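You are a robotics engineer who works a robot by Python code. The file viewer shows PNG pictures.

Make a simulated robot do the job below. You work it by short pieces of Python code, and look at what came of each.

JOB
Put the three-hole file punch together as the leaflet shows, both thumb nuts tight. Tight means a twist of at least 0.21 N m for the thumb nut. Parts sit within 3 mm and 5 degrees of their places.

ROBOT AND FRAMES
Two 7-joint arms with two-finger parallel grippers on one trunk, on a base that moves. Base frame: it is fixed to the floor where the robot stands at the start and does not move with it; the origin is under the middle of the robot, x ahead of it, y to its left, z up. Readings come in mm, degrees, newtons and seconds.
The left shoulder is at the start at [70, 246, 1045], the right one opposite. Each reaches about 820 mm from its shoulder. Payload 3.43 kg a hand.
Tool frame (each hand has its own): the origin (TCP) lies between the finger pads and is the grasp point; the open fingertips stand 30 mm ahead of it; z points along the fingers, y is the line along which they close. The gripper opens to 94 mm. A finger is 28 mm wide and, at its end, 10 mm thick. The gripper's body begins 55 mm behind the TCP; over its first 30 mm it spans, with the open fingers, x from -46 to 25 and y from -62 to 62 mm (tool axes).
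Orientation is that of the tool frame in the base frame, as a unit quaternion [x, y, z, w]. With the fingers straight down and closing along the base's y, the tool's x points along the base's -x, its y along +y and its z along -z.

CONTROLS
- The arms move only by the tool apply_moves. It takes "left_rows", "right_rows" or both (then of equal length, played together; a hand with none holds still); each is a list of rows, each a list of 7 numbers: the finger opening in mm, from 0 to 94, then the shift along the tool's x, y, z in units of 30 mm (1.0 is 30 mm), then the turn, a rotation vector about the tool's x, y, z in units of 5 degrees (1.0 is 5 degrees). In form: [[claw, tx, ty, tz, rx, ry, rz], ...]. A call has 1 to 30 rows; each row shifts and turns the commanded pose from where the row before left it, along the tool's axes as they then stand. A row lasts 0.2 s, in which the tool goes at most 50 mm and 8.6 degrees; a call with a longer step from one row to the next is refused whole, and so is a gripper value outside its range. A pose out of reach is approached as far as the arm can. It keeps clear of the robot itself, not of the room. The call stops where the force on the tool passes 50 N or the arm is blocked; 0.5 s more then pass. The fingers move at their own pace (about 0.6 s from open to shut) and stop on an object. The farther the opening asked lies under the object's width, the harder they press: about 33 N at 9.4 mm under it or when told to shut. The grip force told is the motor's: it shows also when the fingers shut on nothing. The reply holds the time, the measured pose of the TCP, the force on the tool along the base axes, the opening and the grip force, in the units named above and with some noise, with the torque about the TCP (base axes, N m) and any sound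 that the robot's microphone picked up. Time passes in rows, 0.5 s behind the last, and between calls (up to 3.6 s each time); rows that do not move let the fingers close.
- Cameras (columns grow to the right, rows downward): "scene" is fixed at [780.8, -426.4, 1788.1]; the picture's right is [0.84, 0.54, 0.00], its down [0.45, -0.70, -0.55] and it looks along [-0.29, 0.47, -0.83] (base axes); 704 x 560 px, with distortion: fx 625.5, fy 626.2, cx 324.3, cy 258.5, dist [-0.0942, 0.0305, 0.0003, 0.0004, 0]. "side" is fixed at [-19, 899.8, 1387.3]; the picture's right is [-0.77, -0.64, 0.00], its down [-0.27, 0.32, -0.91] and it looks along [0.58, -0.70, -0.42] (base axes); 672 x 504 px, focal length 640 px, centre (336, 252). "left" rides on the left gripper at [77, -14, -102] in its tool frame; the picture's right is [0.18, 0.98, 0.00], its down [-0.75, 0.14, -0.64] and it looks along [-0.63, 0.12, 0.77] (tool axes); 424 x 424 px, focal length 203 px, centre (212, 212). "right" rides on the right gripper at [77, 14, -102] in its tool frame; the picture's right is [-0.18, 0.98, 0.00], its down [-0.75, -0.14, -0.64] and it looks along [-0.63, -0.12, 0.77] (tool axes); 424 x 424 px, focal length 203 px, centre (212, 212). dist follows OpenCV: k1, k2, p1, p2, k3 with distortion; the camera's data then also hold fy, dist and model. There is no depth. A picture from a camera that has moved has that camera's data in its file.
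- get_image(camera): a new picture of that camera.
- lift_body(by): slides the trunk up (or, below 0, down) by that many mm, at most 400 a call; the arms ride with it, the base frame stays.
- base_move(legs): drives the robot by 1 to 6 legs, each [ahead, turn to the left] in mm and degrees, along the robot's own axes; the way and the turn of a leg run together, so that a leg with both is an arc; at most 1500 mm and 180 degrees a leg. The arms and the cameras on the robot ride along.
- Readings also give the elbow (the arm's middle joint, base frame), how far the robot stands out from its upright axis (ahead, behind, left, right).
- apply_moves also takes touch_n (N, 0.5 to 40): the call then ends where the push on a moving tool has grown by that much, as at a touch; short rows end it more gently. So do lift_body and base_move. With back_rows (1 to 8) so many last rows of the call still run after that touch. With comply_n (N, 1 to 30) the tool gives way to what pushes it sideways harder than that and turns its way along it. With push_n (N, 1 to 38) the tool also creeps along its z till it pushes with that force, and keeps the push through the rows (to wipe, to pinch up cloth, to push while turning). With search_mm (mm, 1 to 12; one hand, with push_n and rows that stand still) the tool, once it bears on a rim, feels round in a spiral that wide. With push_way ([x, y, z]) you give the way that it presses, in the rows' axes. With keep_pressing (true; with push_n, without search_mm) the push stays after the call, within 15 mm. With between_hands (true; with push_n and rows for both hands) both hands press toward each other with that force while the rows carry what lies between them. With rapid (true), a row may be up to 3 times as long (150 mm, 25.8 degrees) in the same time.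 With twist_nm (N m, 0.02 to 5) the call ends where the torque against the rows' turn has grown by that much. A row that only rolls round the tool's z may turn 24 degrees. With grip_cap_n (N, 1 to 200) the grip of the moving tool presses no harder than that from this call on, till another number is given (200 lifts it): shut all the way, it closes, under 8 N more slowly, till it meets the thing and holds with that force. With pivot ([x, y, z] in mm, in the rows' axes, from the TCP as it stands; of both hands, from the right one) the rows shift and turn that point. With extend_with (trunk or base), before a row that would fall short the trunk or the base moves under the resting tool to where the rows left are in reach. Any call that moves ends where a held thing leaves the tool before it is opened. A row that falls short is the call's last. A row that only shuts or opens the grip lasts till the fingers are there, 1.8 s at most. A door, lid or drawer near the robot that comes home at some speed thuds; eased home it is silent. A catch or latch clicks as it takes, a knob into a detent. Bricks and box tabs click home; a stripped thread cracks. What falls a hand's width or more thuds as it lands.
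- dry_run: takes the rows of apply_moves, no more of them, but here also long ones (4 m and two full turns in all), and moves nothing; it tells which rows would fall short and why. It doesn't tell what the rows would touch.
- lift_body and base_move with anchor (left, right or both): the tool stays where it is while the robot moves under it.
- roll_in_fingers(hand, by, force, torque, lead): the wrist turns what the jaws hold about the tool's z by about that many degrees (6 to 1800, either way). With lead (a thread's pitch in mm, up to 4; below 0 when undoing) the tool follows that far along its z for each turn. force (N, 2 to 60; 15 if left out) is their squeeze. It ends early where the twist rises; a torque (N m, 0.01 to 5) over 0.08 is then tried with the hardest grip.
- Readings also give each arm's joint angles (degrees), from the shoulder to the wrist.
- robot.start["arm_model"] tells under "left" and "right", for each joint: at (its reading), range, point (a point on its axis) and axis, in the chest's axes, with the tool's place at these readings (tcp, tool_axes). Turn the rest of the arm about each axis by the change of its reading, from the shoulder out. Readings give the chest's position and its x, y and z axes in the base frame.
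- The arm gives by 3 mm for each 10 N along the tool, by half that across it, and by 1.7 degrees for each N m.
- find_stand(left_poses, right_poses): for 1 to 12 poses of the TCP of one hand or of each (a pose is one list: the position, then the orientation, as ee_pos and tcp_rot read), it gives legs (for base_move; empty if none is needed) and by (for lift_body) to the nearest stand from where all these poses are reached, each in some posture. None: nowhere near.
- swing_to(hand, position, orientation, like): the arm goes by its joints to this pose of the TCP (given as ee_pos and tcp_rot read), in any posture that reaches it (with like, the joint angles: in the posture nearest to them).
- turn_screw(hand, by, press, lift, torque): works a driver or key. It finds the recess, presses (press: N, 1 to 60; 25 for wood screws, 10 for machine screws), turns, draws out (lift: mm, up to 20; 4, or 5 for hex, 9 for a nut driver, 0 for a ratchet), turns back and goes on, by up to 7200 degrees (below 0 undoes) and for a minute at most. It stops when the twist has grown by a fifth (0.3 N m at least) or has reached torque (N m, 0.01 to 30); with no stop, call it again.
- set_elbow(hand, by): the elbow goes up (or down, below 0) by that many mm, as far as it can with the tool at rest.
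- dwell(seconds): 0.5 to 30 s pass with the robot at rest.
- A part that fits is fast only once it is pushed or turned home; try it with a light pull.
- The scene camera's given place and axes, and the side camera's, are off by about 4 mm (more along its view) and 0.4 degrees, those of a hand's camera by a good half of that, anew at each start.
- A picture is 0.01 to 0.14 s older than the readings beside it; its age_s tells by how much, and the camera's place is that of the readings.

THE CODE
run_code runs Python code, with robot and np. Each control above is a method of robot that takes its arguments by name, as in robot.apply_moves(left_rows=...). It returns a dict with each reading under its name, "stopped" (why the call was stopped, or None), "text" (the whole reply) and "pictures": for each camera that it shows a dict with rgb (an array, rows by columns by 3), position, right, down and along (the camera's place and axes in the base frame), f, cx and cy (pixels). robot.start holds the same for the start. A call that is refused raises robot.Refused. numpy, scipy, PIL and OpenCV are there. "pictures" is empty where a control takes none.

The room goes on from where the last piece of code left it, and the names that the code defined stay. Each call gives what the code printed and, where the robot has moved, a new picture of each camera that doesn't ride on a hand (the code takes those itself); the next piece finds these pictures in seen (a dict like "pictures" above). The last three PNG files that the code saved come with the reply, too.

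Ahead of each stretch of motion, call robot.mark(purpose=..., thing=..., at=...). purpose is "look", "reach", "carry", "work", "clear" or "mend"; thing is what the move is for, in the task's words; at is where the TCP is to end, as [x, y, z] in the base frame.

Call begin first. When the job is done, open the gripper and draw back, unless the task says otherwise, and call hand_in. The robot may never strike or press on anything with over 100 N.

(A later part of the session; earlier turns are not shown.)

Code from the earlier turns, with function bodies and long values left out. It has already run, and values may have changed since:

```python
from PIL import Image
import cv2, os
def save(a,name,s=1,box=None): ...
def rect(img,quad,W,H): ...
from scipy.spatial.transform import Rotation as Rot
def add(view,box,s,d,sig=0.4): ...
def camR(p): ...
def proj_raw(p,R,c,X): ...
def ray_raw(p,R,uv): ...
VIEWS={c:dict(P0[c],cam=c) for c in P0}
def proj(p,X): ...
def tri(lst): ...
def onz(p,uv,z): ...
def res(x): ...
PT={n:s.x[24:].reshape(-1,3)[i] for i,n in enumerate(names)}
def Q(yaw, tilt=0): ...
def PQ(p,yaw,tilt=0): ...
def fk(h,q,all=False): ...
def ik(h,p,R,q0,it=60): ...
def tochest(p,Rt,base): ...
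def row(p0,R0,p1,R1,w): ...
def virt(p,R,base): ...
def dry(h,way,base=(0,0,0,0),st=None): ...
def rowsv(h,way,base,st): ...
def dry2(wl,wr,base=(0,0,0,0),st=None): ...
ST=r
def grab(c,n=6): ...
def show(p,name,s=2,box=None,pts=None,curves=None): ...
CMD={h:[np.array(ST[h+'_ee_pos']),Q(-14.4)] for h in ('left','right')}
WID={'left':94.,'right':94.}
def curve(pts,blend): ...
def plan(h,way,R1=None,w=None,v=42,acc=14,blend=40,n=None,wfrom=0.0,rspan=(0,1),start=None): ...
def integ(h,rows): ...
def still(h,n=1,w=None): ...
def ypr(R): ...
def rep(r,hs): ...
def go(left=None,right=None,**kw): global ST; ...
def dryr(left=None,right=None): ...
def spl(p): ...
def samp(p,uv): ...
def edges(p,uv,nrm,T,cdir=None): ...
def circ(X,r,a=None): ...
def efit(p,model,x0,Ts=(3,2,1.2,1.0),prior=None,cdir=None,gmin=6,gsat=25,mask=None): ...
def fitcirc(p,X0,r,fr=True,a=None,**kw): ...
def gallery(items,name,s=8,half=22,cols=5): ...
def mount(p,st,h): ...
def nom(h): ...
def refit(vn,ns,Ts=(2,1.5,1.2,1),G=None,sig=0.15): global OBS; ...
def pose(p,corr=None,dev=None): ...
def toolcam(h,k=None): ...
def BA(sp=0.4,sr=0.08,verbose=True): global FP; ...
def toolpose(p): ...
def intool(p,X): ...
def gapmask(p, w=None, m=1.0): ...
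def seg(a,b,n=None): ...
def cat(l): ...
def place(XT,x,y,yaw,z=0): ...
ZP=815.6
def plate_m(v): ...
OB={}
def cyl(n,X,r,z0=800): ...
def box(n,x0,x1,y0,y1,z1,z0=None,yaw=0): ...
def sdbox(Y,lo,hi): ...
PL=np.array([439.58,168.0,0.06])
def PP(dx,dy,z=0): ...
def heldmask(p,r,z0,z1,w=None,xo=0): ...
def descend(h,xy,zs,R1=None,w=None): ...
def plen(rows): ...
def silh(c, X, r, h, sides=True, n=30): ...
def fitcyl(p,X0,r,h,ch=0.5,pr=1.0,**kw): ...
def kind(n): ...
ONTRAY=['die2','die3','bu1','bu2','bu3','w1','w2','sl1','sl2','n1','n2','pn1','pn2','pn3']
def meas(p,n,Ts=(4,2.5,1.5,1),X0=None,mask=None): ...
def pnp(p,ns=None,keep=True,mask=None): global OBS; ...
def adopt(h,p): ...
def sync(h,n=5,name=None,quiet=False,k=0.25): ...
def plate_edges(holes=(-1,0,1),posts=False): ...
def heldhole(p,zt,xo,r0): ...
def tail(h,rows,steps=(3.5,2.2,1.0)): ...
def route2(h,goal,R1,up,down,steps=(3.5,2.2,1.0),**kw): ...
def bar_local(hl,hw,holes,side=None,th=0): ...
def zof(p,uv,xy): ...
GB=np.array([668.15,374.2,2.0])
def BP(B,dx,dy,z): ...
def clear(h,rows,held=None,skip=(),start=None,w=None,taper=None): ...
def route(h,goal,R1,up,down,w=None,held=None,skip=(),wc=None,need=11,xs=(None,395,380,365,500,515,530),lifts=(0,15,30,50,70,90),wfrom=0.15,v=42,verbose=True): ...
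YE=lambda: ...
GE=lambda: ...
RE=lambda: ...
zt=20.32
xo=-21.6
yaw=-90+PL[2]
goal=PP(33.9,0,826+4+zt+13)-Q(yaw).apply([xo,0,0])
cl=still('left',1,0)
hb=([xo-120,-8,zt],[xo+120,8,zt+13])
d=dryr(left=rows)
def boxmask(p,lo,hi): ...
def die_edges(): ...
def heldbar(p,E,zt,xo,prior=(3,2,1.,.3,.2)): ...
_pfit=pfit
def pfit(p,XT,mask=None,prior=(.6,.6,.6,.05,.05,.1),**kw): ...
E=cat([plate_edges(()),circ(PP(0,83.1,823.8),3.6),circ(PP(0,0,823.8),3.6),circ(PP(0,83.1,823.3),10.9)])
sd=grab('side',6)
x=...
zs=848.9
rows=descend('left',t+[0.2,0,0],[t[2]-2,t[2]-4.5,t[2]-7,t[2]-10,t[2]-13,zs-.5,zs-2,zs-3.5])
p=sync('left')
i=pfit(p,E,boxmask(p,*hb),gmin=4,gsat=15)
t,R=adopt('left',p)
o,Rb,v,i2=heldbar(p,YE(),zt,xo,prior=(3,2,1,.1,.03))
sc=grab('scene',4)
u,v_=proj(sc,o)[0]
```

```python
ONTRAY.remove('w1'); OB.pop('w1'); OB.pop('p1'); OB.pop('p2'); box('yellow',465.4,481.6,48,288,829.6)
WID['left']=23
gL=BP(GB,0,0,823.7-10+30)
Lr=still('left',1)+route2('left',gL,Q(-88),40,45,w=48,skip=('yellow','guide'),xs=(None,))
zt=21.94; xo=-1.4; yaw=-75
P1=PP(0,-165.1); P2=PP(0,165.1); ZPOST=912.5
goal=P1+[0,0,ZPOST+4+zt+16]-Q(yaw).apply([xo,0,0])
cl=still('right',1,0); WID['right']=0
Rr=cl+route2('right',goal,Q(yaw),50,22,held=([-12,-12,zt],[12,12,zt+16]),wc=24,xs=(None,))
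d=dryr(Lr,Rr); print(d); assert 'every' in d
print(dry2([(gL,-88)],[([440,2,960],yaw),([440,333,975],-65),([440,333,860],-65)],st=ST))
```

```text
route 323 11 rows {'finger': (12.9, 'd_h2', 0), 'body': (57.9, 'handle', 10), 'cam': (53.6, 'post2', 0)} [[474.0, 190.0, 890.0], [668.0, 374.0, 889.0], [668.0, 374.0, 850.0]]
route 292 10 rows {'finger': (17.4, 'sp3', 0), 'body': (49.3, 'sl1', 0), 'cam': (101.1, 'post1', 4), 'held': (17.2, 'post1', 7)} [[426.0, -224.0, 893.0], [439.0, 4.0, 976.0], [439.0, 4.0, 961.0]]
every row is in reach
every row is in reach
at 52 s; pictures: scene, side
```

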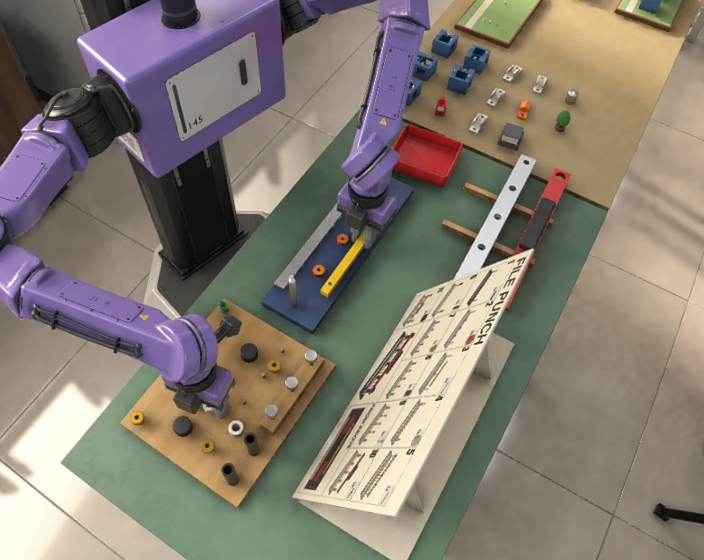

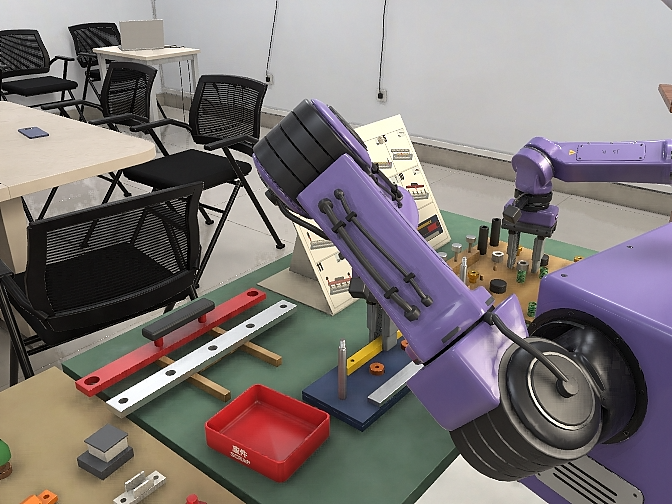

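```python
robot.mark(purpose='carry',thing='first spacer',at=[439,4,861])
r=go(Lr,Rr,grip_cap_n=20)
def post_edges(p,P,z0=ZP,z1=899,r=6.0,base=True):
    c=pose(p)[1]; d=c[:2]-P[:2]; a0=np.arctan2(d[1],d[0]); b=np.arccos(r/np.linalg.norm(d)); l=[]
    for s in (-1,1):
        e=P[:2]+r*np.array([np.cos(a0+s*b),np.sin(a0+s*b)]); l.append(seg([*e,z0+1],[*e,z1],40))
    if base: l.append(circ([*P[:2],z0],r,a0+np.linspace(-b,b,20)))
    return cat(l)
YP=lambda: place(bar_local(120,8.1,[(100,3.05),(-100,3.05)]),*PP(33.9,0)[:2],PL[2],829.6)
p=sync('right'); hm=heldmask(p,12,zt,zt+16,xo=xo)
E=cat([plate_edges(()),die_edges(),post_edges(p,P1)])
i=pfit(p,E,hm,gmin=3,gsat=12); t,R=adopt('right',p); print(t,ypr(R))
Y,i2=heldhole(p,zt,xo,6.4)
print('spacer axis',t+R.apply([Y[0],Y[1],zt+16]),'post',P1,PT['post1'])
show(p,'a.png',3,(0,0,424,280),curves=[i['X'],i2['X']]); show(p,'b.png',8,(165,90,265,215),curves=[i['X']])
pl=sync('left'); i=pfit(pl,cat([place(GE(),*GB,823.7)]),gapmask(pl)); tl,Rl_=adopt('left',pl); print(tl,ypr(Rl_),intool(pl,BP(GB,0,0,823.7)))
show(pl,'c.png',3,(0,0,424,280),curves=[i['X']])
```

```text
t 56.3 stopped: None {}
  left pos [668.2, 374.6, 844.0] cmd [668.15 374.2  843.7 ] yaw/tilt [-88.06   0.24  -0.08] F [-0.3, 0.2, -0.3] T [-0.02, -0.02, 0.01] w 48.1 g 0.1 q [118.  30.  39.  70. -30. -80. -29.]
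  right pos [438.7, 4.5, 954.6] cmd [439.39   4.25 954.44] yaw/tilt [-74.63   0.2   -0.3 ] F [-0.3, 0.5, -0.7] T [0.0, 0.0, 0.02] w 22.6 g 19.9 q [113.  40.  80. 102.  72. 111. -96.]
  text: ["left joints allow a turn about the tool's z of: [160.0, -240.0]", "right joints allow a turn about the tool's z of: [300.0, -70.0]"]
r17 fused [438.47   5.45 954.14] [-74.65   0.06  -0.24] diff to cmd [-0.92  1.19 -0.3 ] cam-read [-0.45  1.89 -0.93]
 pfit dev [ 0.37 -0.29  0.43 -0.   -0.01  0.14] rms 0.3 298
[439.04   5.17 954.57] [-74.52   0.07  -0.25]
 held [-1.5   0.22 21.94] 6.82 0.37 68
spacer axis [439.7    3.62 916.63] post [439.75   2.9    0.  ] [440.17   2.63 912.52]
l18 fused [668.72 374.08 844.06] [-88.14   0.28  -0.  ] diff to cmd [ 0.57 -0.12  0.36] cam-read [ 1.03 -1.04  0.13]
 pfit dev [-0.29 -0.53 -0.11  0.    0.   -0.12] rms 0.31 261
[668.26 373.51 843.95] [-88.26   0.28  -0.  ] [ 0.7  -0.19 20.25]
at 56 s; pictures: scene, side, a.png, b.png, c.png
```

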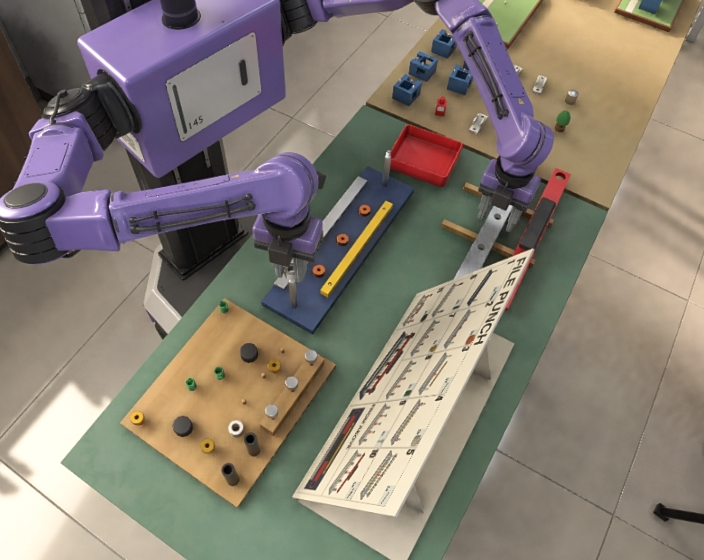

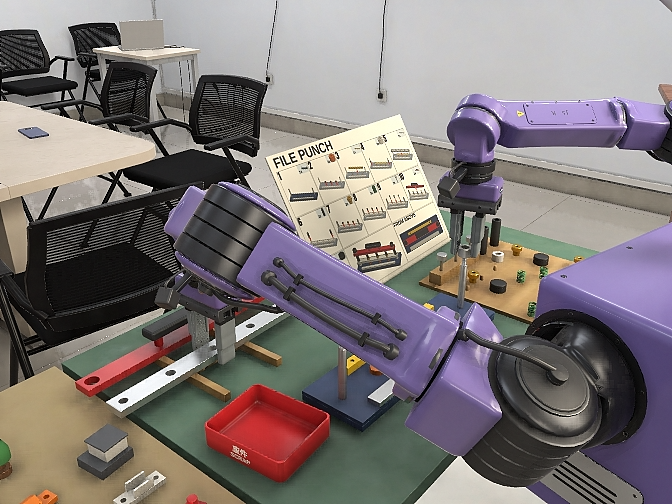

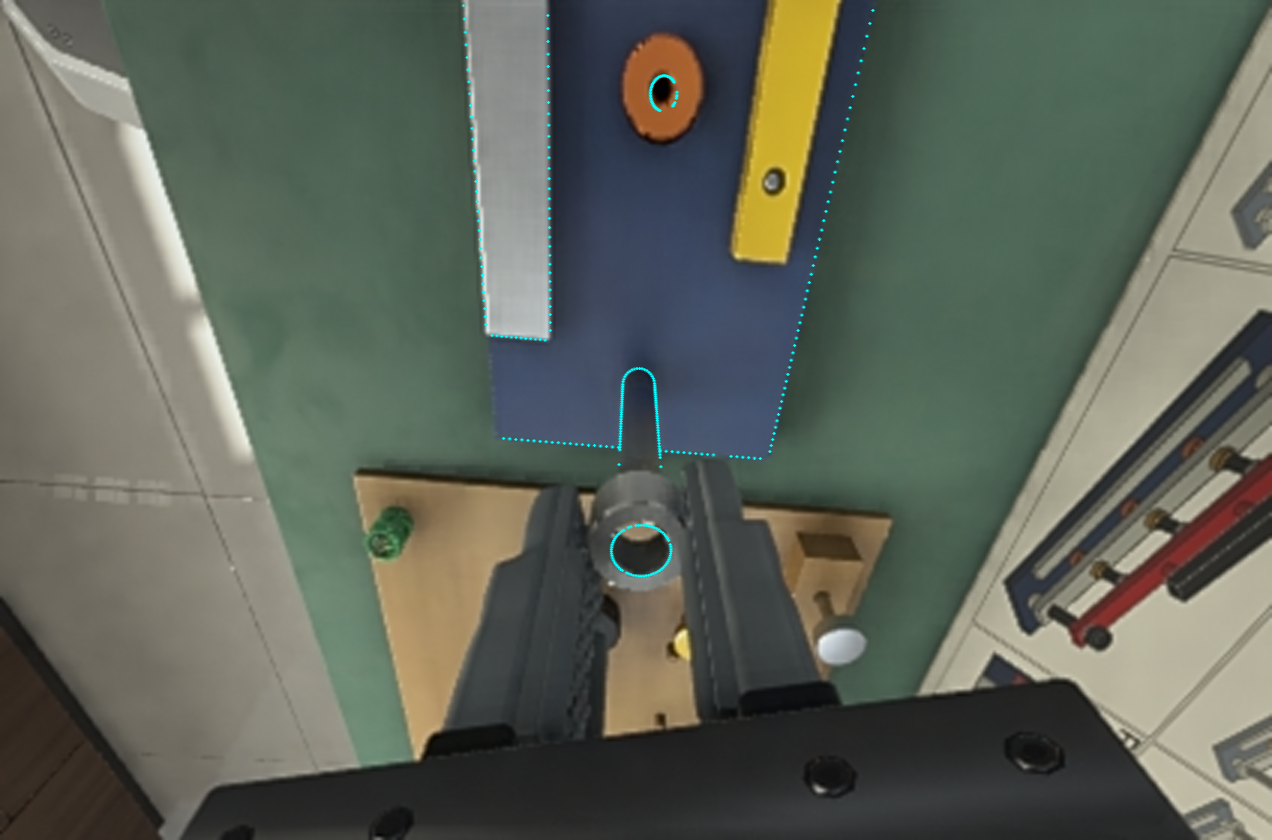

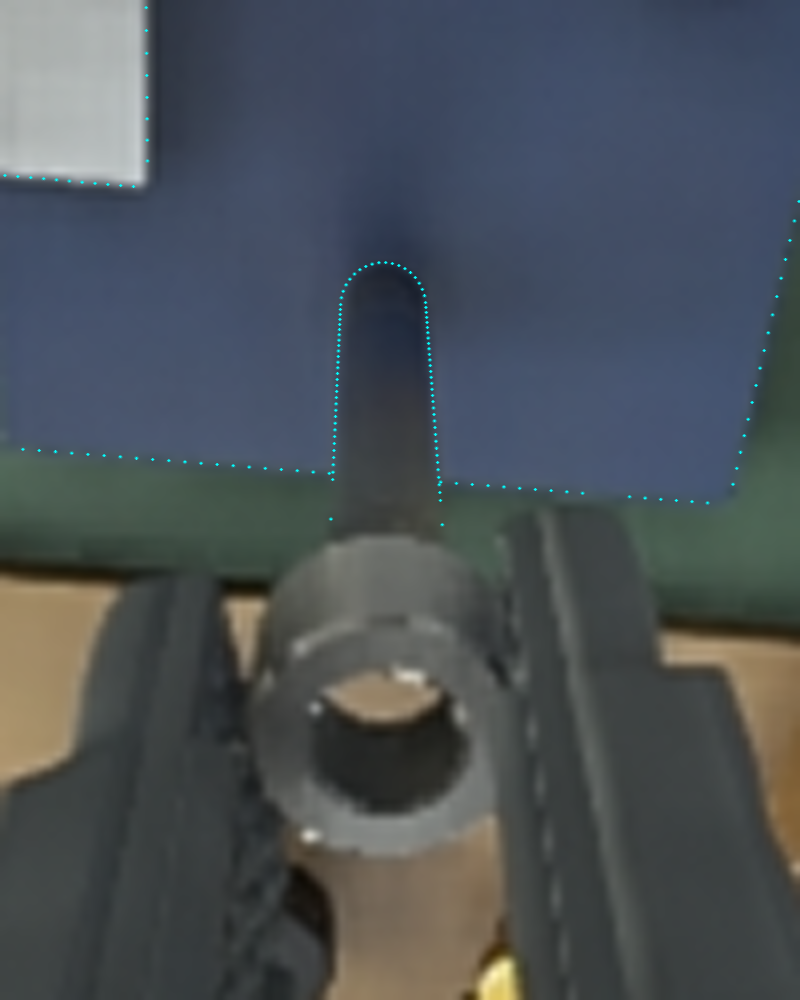

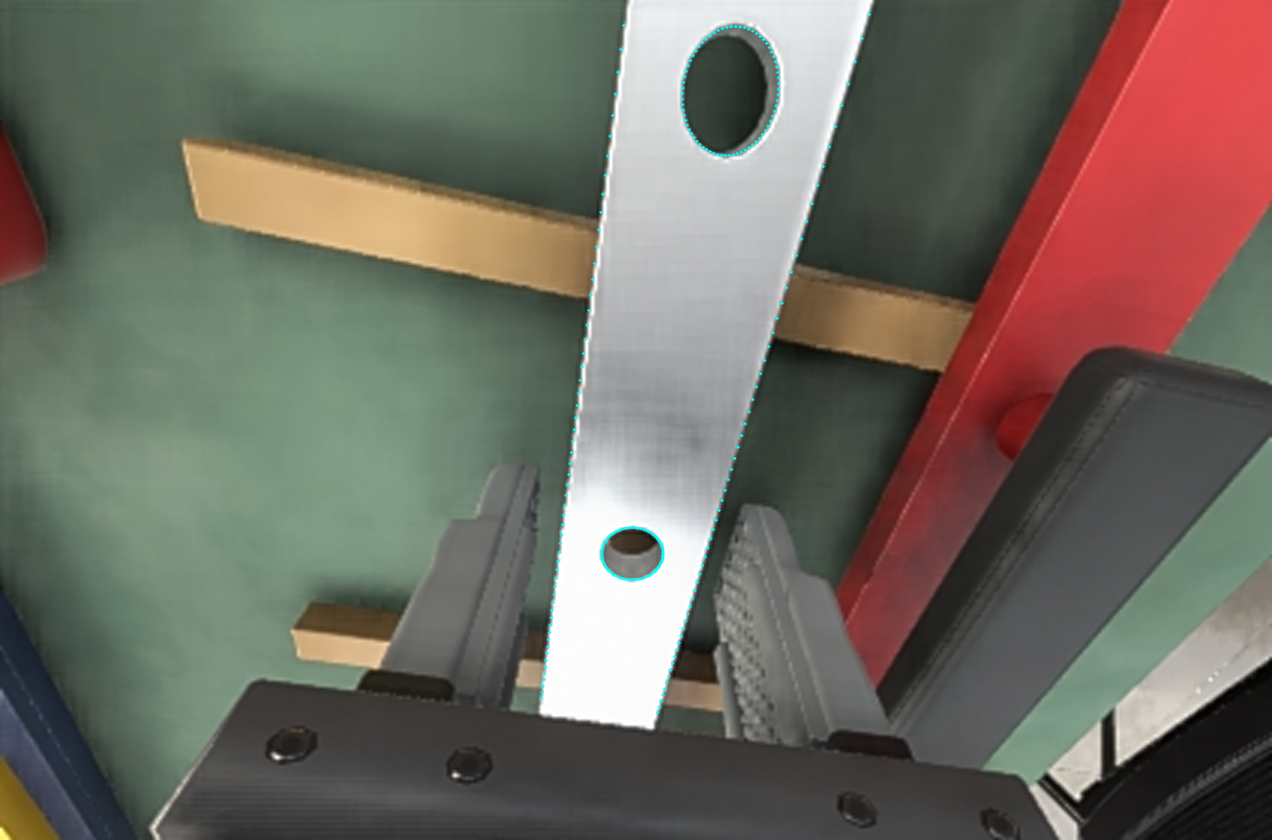

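```python
t=CMD['right'][0]
rows=descend('right',t+[0.15,-0.65,0],[t[2]-3,t[2]-7,t[2]-11,t[2]-15,t[2]-19,t[2]-24]+list(np.linspace(t[2]-29,861,14)))
r=go(right=rows,touch_n=6)
p=sync('right'); i=pfit(p,cat([plate_edges(()),post_edges(p,P1,z1=825)]),heldmask(p,12,zt,zt+16,xo=xo),gmin=3,gsat=12); t,R=adopt('right',p); print(t,ypr(R))
show(p,'a.png',3,(0,0,424,280),curves=[i['X']])
a=VIEWS['r17']['rgb']; a=cv2.resize(a[60:260,310:424],None,fx=6,fy=6,interpolation=cv2.INTER_CUBIC); a=np.pad(a,((0,0),(260,260),(0,0))); a=cv2.warpAffine(a,cv2.getRotationMatrix2D((600,600),128,1),(1200,1200)); Image.fromarray(a[300:900]).save('b.png')
```

```text
t 60.8 stopped: None {}
  right pos [440.1, 3.1, 860.2] cmd [439.19   4.52 861.  ] yaw/tilt [-74.73   0.11  -0.23] F [1.4, -2.8, 2.4] T [0.03, 0.02, 0.02] w 22.6 g 19.6 q [103.  41.  76. 105.  68.  99. -88.]
  text: ["right joints allow a turn about the tool's z of: [310.0, -80.0]"]
r19 fused [439.58   3.33 860.02] [-74.66   0.05  -0.19] diff to cmd [ 0.39 -1.19 -0.98] cam-read [-1.04  0.46 -0.37]
 pfit dev [-0.51  0.17  0.53  0.    0.    0.07] rms 0.27 117
[439.16   3.51 860.55] [-74.59   0.04  -0.19]
at 61 s; pictures: scene, side, a.png, b.png
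```

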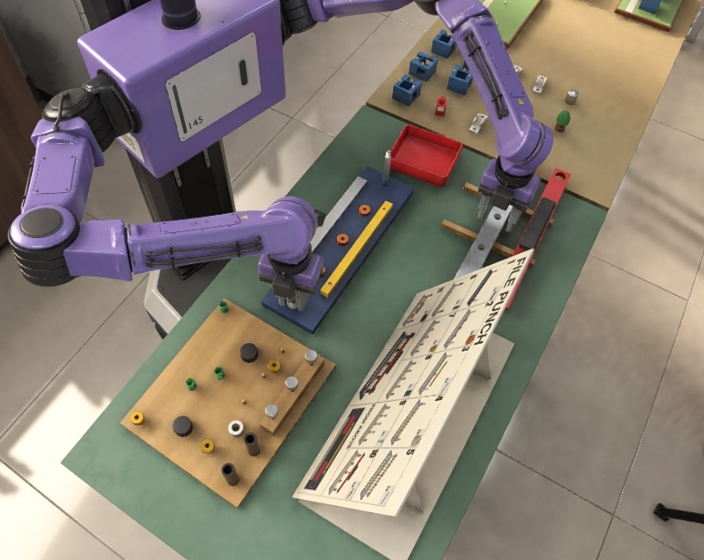

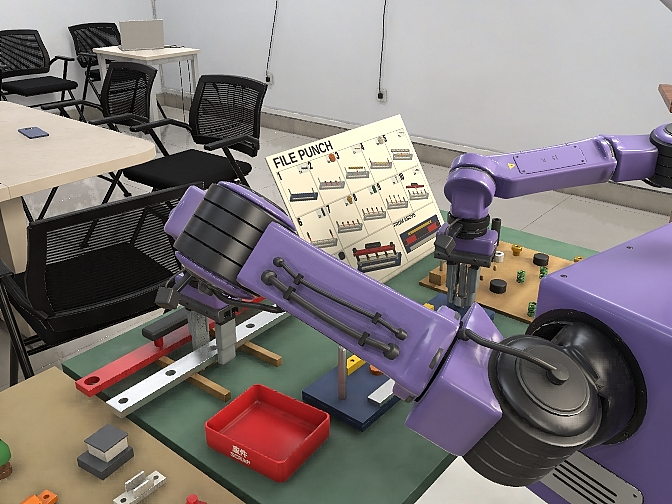

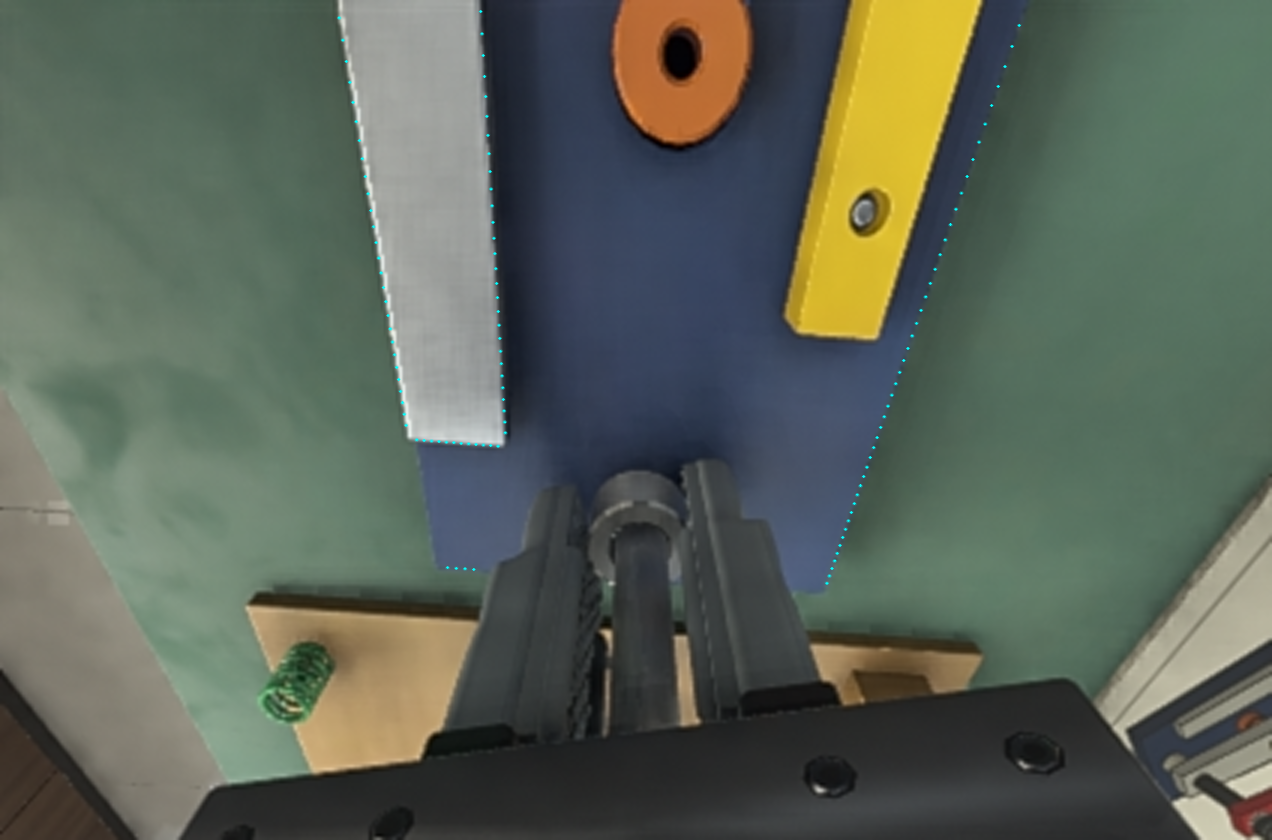

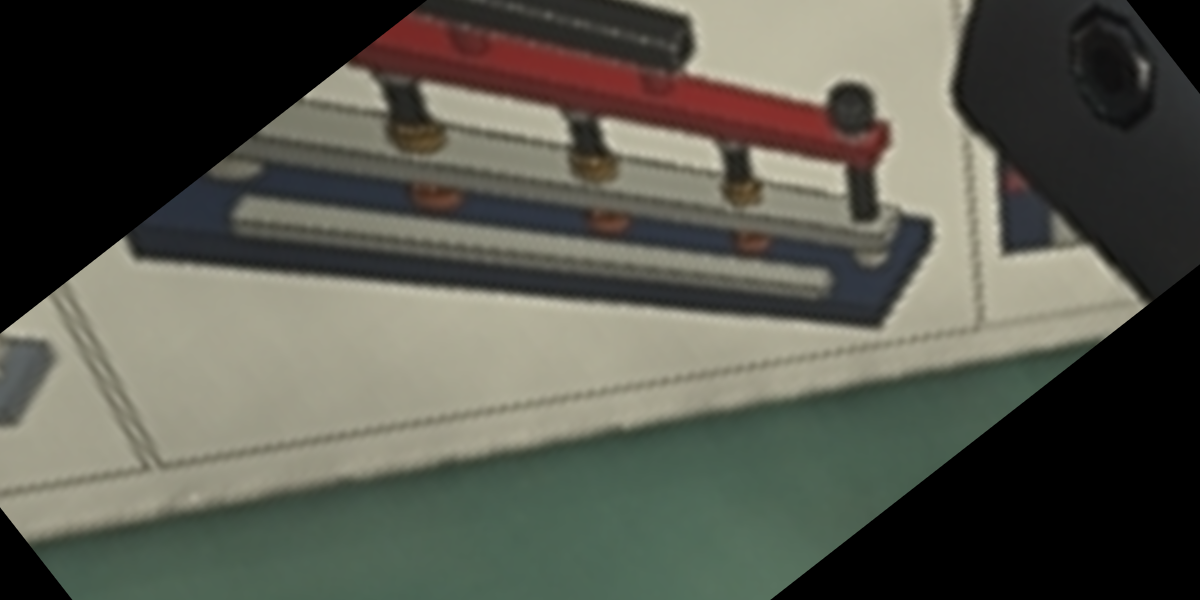

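```python
box('rack',516,543,-209,-59,828)
WID['right']=36; yaw=-50
rows=still('right',1)+route2('right',[*PT['w2'][:2],PT['w2'][2]-8+30],Q(yaw),30,62,skip=('w2',),xs=(None,))
print(clear('right',rows,skip=('w2',))); d=dryr(right=rows); print(d); assert 'every' in d
robot.mark(purpose='reach',thing='second spacer',at=[486,-233,843])
r=go(right=rows)
p=sync('right'); cv_=pnp(p); X,r_,i,ok=meas(p,'w2'); print(intool(p,X))
show(p,'a.png',3,(0,0,424,280),curves=cv_,pts=[PT[n] for n in PT if n in OB])
```

```text
route 420 13 rows {'finger': (11.6, 'post1', 3), 'body': (13.4, 'post1', 0), 'cam': (75.9, 'post1', 0)} [[439.0, 4.0, 975.0], [486.0, -233.0, 975.0], [486.0, -233.0, 850.0]]
{'finger': (4.9, 'rack', 16), 'body': (3.0, 'post1', 0), 'cam': (66.3, 'post1', 0)}
every row is in reach
t 65.0 stopped: None {}
  right pos [485.4, -231.8, 843.5] cmd [ 486.22 -233.35  843.41] yaw/tilt [-49.8   -0.01   0.26] F [-0.3, 0.7, -0.5] T [0.05, -0.01, 0.0] w 35.9 g 0.1 q [ 104.   51.   67.   76.   72.   97. -152.]
  text: ["right joints allow a turn about the tool's z of: [330.0, -20.0]"]
r20 fused [ 485.43 -231.98  842.51] [-49.84  -0.04   0.23] diff to cmd [-0.79  1.37 -0.89] cam-read [ 0.06 -0.37 -1.97]
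 pnp dev [-0.52 -0.87 -0.62 -0.02  0.02 -0.05] [('w2', np.float64(6.4), [-0.2, 0.2]), ('n2', np.float64(14.9), [0.0, -0.1]), ('pn3', np.float64(10.0), [0.1, -0.0])]
 true [ 484.82 -232.93  841.91] [-49.9   -0.06   0.21]
[-1.01  0.74 20.5 ]
at 65 s; pictures: scene, side, a.png
```

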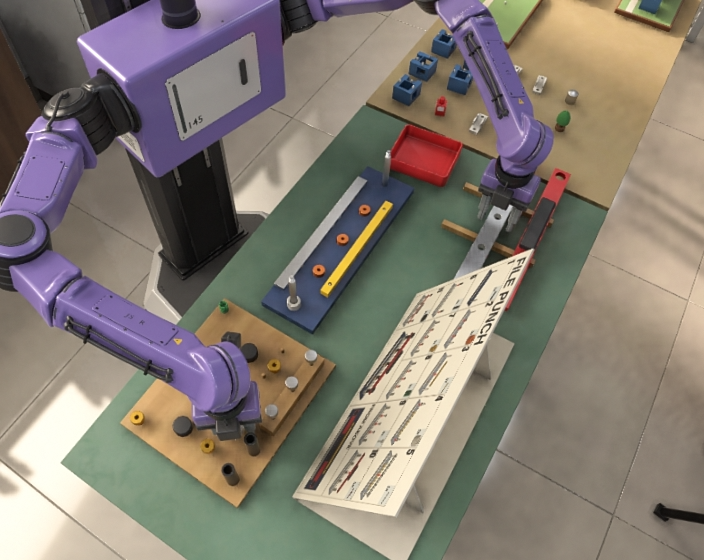

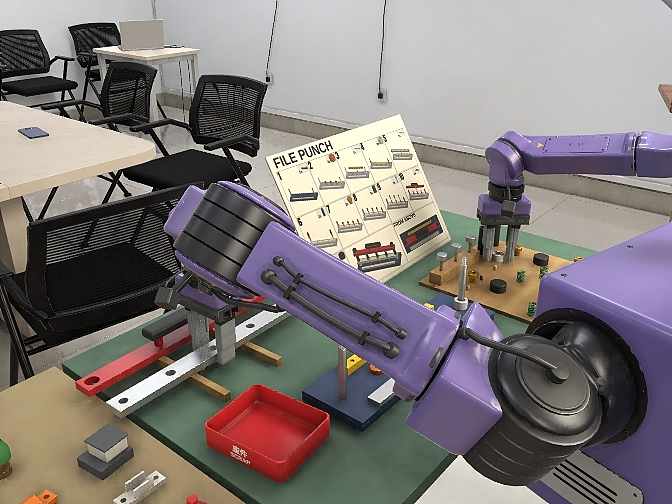

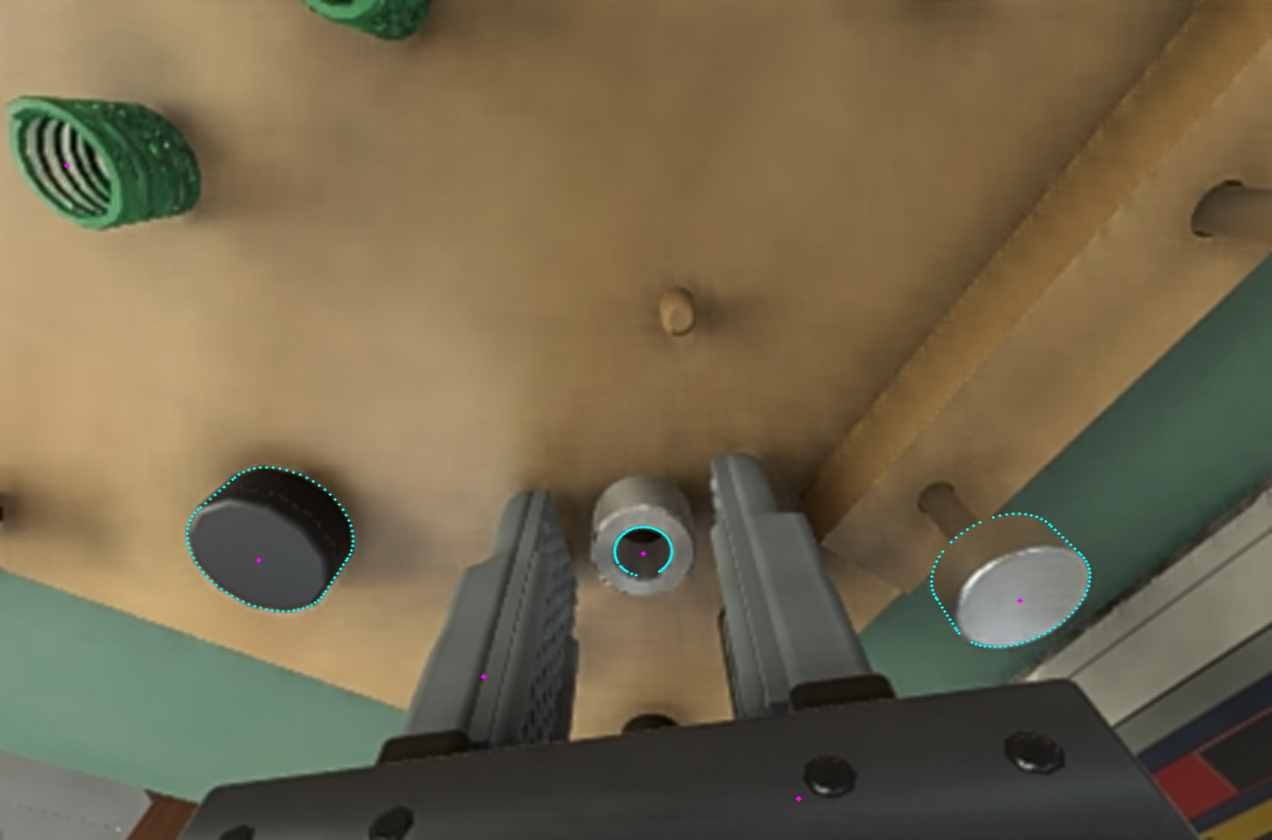

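```python
ONTRAY.remove('w2'); OB.pop('w2'); cyl('w_1',P1+[0,0,831.6],12,815)
zt=20.5; xo=-1.0; yaw=-62
goal=P2+[0,0,ZPOST+4+zt+16]-Q(yaw).apply([xo,0,0])
cl=still('right',1,0); WID['right']=0
rows=cl+route2('right',goal,Q(yaw),70,22,held=([-12,-12,zt],[12,12,zt+16]),wc=24,xs=(None,500),lifts=(0,10,20))
d=dryr(right=rows); print(d); assert 'every' in d
robot.mark(purpose='carry',thing='second spacer',at=[440,333,861])
r=go(right=rows)
p=sync('right'); hm=heldmask(p,12,zt,zt+16,xo=xo)
E=cat([plate_edges(()),post_edges(p,P2)])
i=pfit(p,E,hm,gmin=3,gsat=12); t,R=adopt('right',p); print(t,ypr(R))
Y,i2=heldhole(p,zt,xo,6.4)
print('spacer axis',t+R.apply([Y[0],Y[1],zt+16]),'post',P2,PT['post2'])
show(p,'a.png',3,(0,0,424,280),curves=[i['X'],i2['X']]); show(p,'b.png',8,(165,90,265,215),curves=[i['X']])
```

```text
route 643 18 rows {'finger': (18.9, 'bu2', 0), 'body': (41.2, 'sl1', 0), 'cam': (99.0, 'pn3', 0), 'held': (19.1, 'post2', 17)} [[485.0, -233.0, 912.0], [462.0, 51.0, 985.0], [439.0, 334.0, 975.0], [439.0, 334.0, 960.0]]
every row is in reach
t 70.5 stopped: None {}
  right pos [438.0, 333.3, 953.3] cmd [438.94 333.98 953.  ] yaw/tilt [-62.01   0.41   0.02] F [-0.1, 0.4, -0.3] T [-0.02, 0.01, -0.03] w 22.5 g 18.7 q [110. -15.  86.  68.  77. 109. -86.]
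  text: ["right joints allow a turn about the tool's z of: [290.0, -80.0]"]
r21 fused [438.49 333.35 953.58] [-61.96   0.35   0.  ] diff to cmd [-0.45 -0.64  0.58] cam-read [0.98 0.09 0.56]
 pfit dev [-0.15  0.08  0.02  0.4  -0.    0.1 ] rms 0.24 287
[438.48 334.17 953.09] [-61.86   0.35   0.4 ]
 held [-1.43  0.64 20.5 ] 6.73 0.46 57
spacer axis [439.94 333.47 916.59] post [439.41 333.1    0.  ] [439.29 333.14 912.56]
at 70 s; pictures: scene, side, a.png, b.png
```

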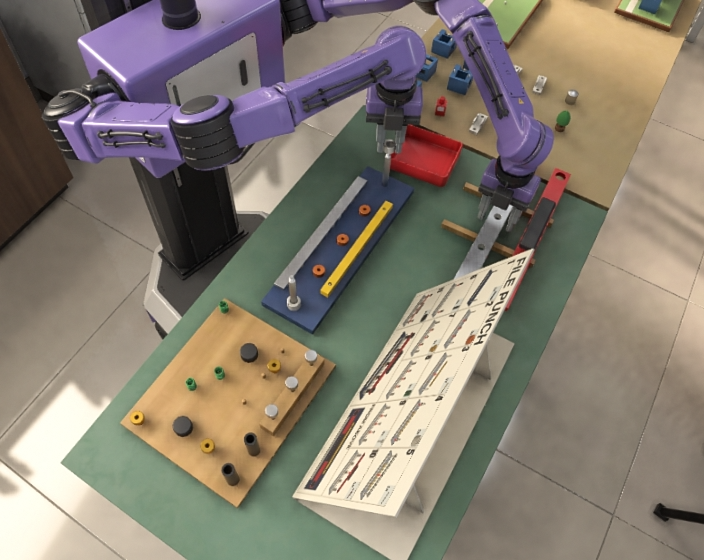

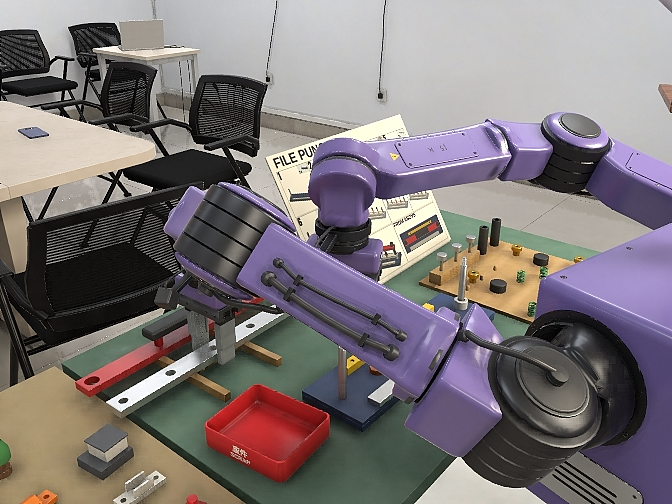

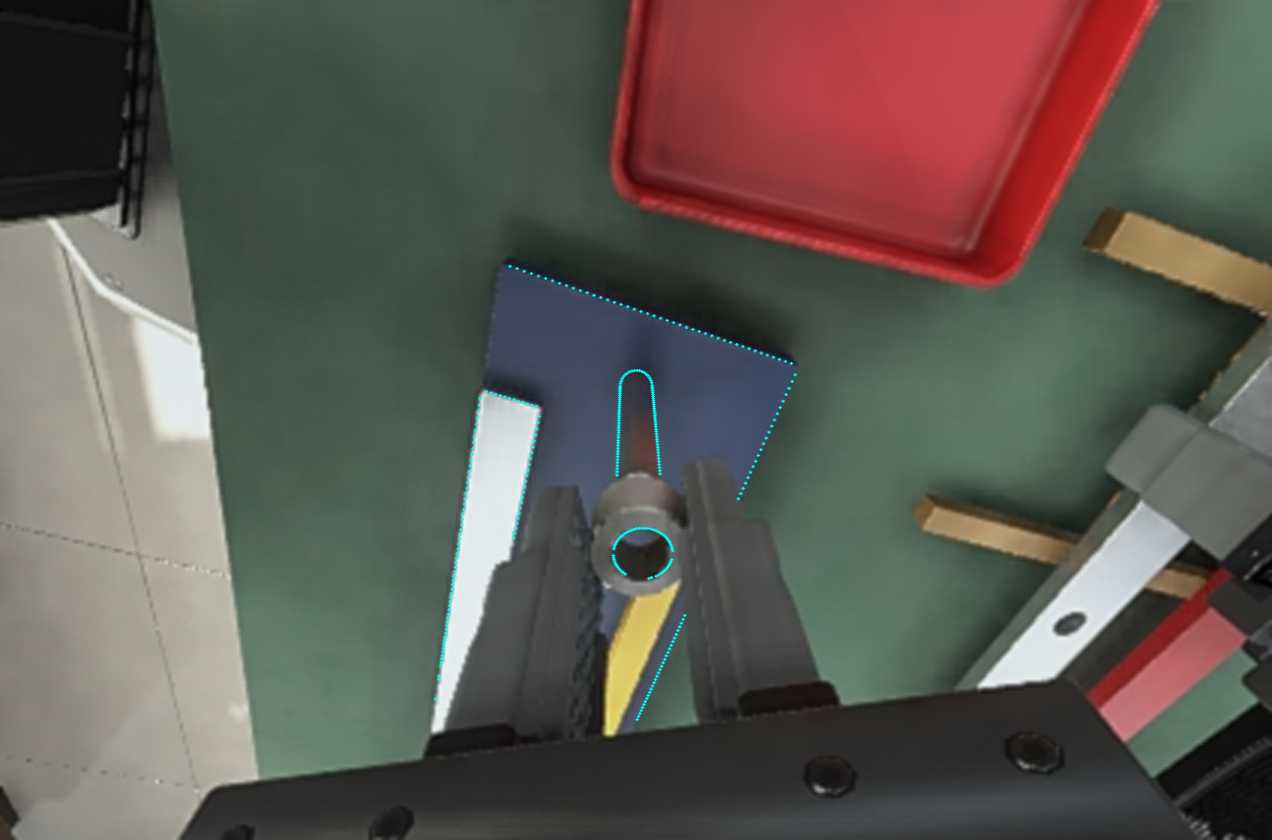

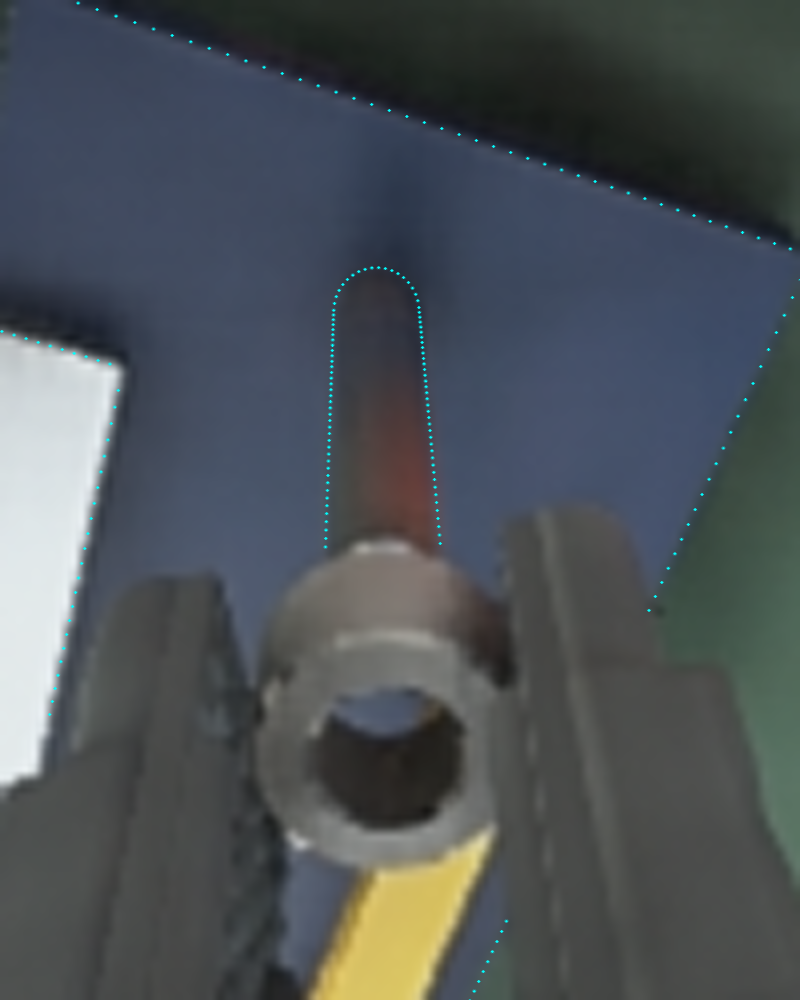

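```python
t=CMD['right'][0]
rows=descend('right',t+[-0.2,-0.1,0],[t[2]-3,t[2]-7,t[2]-11,t[2]-15,t[2]-19,t[2]-24]+list(np.linspace(t[2]-29,861,14)))
print(dryr(right=rows))
r=go(right=rows,touch_n=6)
p=sync('right'); i=pfit(p,cat([plate_edges(())]),heldmask(p,12,zt,zt+16,xo=xo),gmin=3,gsat=12); t,R=adopt('right',p); print(t,ypr(R))
show(p,'a.png',3,(0,0,424,280),curves=[i['X']])
```

```text
every row is in reach
t 75.0 stopped: None {}
  right pos [439.0, 334.0, 860.5] cmd [438.28 334.07 861.  ] yaw/tilt [-62.01   0.41   0.02] F [-0.5, 0.1, -0.5] T [0.02, -0.02, 0.04] w 22.5 g 18.7 q [100. -14.  81.  71.  73.  99. -79.]
  text: ["right joints allow a turn about the tool's z of: [280.0, -90.0]"]
r22 fused [439.15 333.39 860.41] [-61.92   0.31   0.08] diff to cmd [ 0.87 -0.68 -0.59] cam-read [ 0.31 -1.21 -0.18]
 pfit dev [-0.44  0.74  0.33  0.   -0.   -0.02] rms 0.15 105
[438.69 334.13 860.74] [-61.94   0.31   0.08]
at 75 s; pictures: scene, side, a.png
```

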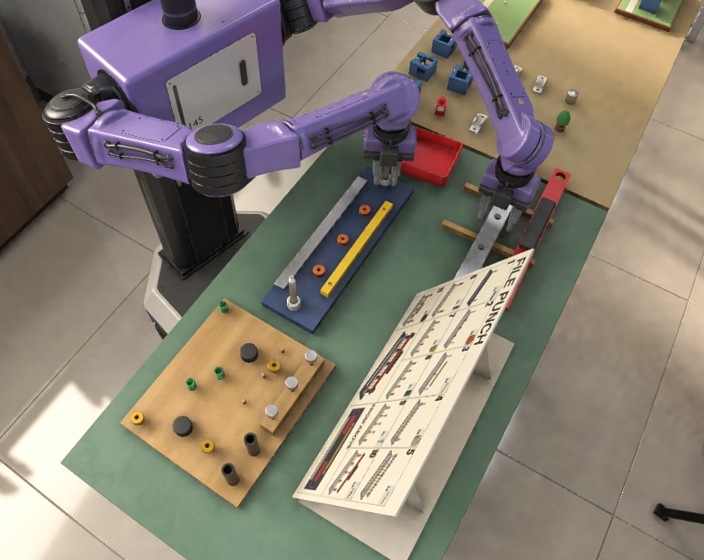

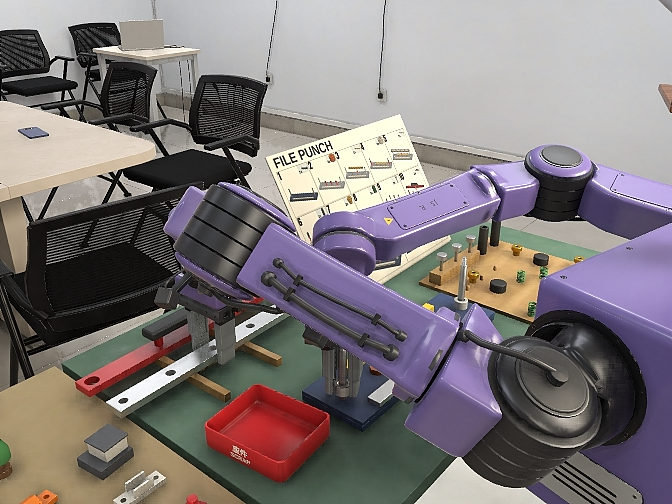

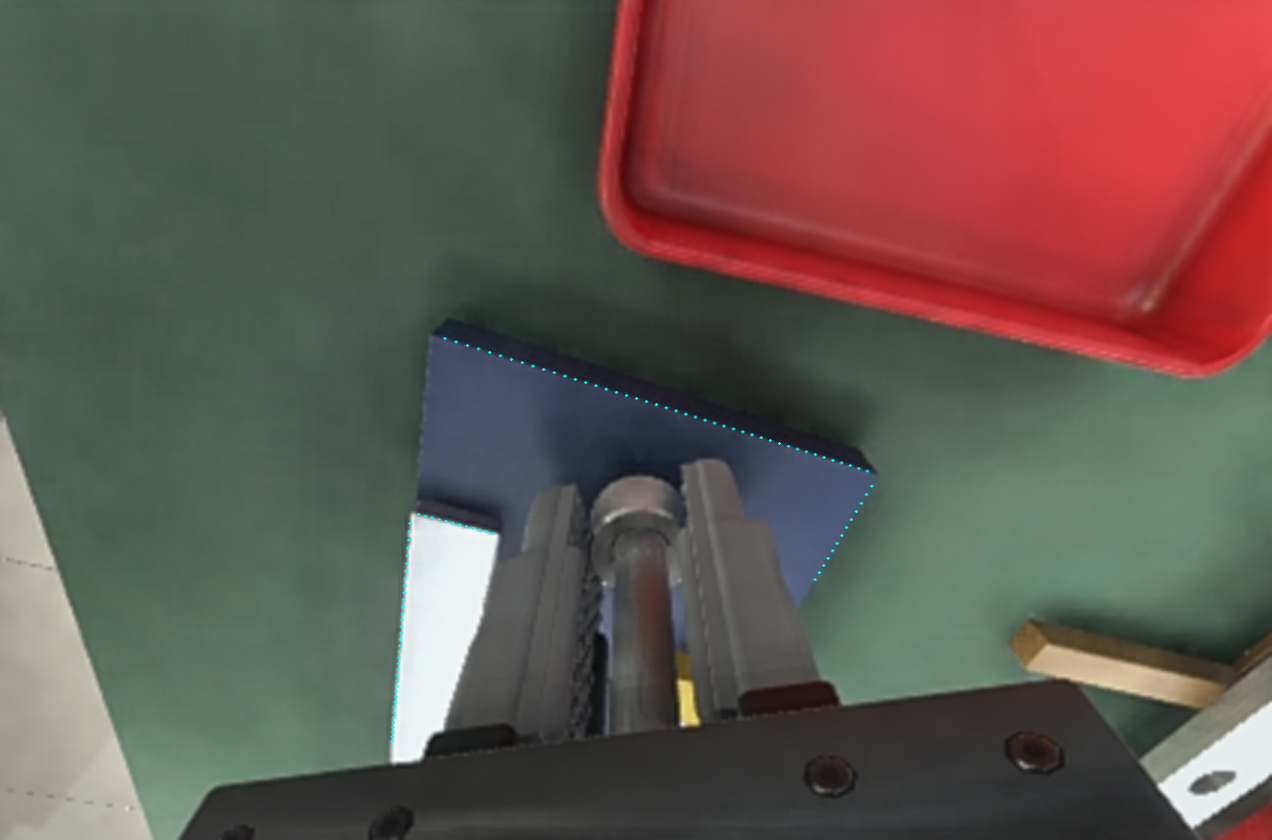

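```python
cyl('w_2',P2+[0,0,831.6],12,815)
WID['right']=36; yaw=-80; t0=CMD['right'][0]
g=np.r_[PT['sl1'][:2],PT['sl1'][2]-27+30]
rows=plan('right',[t0+[0,0,22],t0+[38,-71,40],[520,0,922],[g[0],g[1],922],g+[0,0,6.7]],Q(yaw),32,blend=[14,40,80,28],wfrom=0.3,rspan=(0.2,0.9))
rows=still('right',1)+tail('right',rows)
c=clear('right',rows,skip=('sl1','w_2')); print(len(rows),c,clear('right',rows[4:-5],skip=('sl1',),start=integ('right',rows[:4]))); d=dryr(right=rows); print(d); assert 'every' in d and c['finger'][0]>6
robot.mark(purpose='reach',thing='first sleeve',at=[528,-244,869])
r=go(right=rows)
pr=sync('right'); cv_=pnp(pr); X,r_,i,ok=meas(pr,'sl1'); print(intool(pr,X),r_,i['rms'],i['n'])
show(pr,'a.png',3,(0,0,424,280),curves=cv_,pts=[PT[n] for n in PT if n in OB])
```

```text
22 {'finger': (9.8, 'strip', 0), 'body': (3.2, 'post2', 0), 'cam': (63.3, 'post2', 4)} {'finger': (26.0, 'pn3', 12), 'body': (47.4, 'post2', 0), 'cam': (63.3, 'post2', 0)}
every row is in reach
t 80.1 stopped: None {}
  right pos [528.9, -244.5, 870.3] cmd [ 527.88 -244.12  869.1 ] yaw/tilt [-79.86  -0.25   0.06] F [0.1, -0.1, -0.2] T [-0.02, 0.03, -0.03] w 31.5 g 0.0 q [ 104.   40.   66.   58.   76.  101. -131.]
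  text: ["right joints allow a turn about the tool's z of: [310.0, -40.0]"]
r23 fused [ 528.7  -244.72  870.29] [-79.9   -0.26   0.05] diff to cmd [ 0.81 -0.6   1.19] cam-read [-0.41 -0.44 -0.02]
 pnp dev [-0.86 -0.66 -0.82  0.03 -0.16  0.02] [('bu1', np.float64(3.3), [-0.3, -0.2]), ('sl1', np.float64(6.4), [0.1, 0.1]), ('n2', np.float64(14.9), [0.1, 0.1]), ('pn3', np.float64(9.7), [-0.0, -0.0])]
 true [ 528.14 -245.32  869.42] [-79.87  -0.1    0.08]
[0.5  0.01 3.33] 7.12741969502481 0.24236493803519263 70
at 80 s; pictures: scene, side, a.png
```

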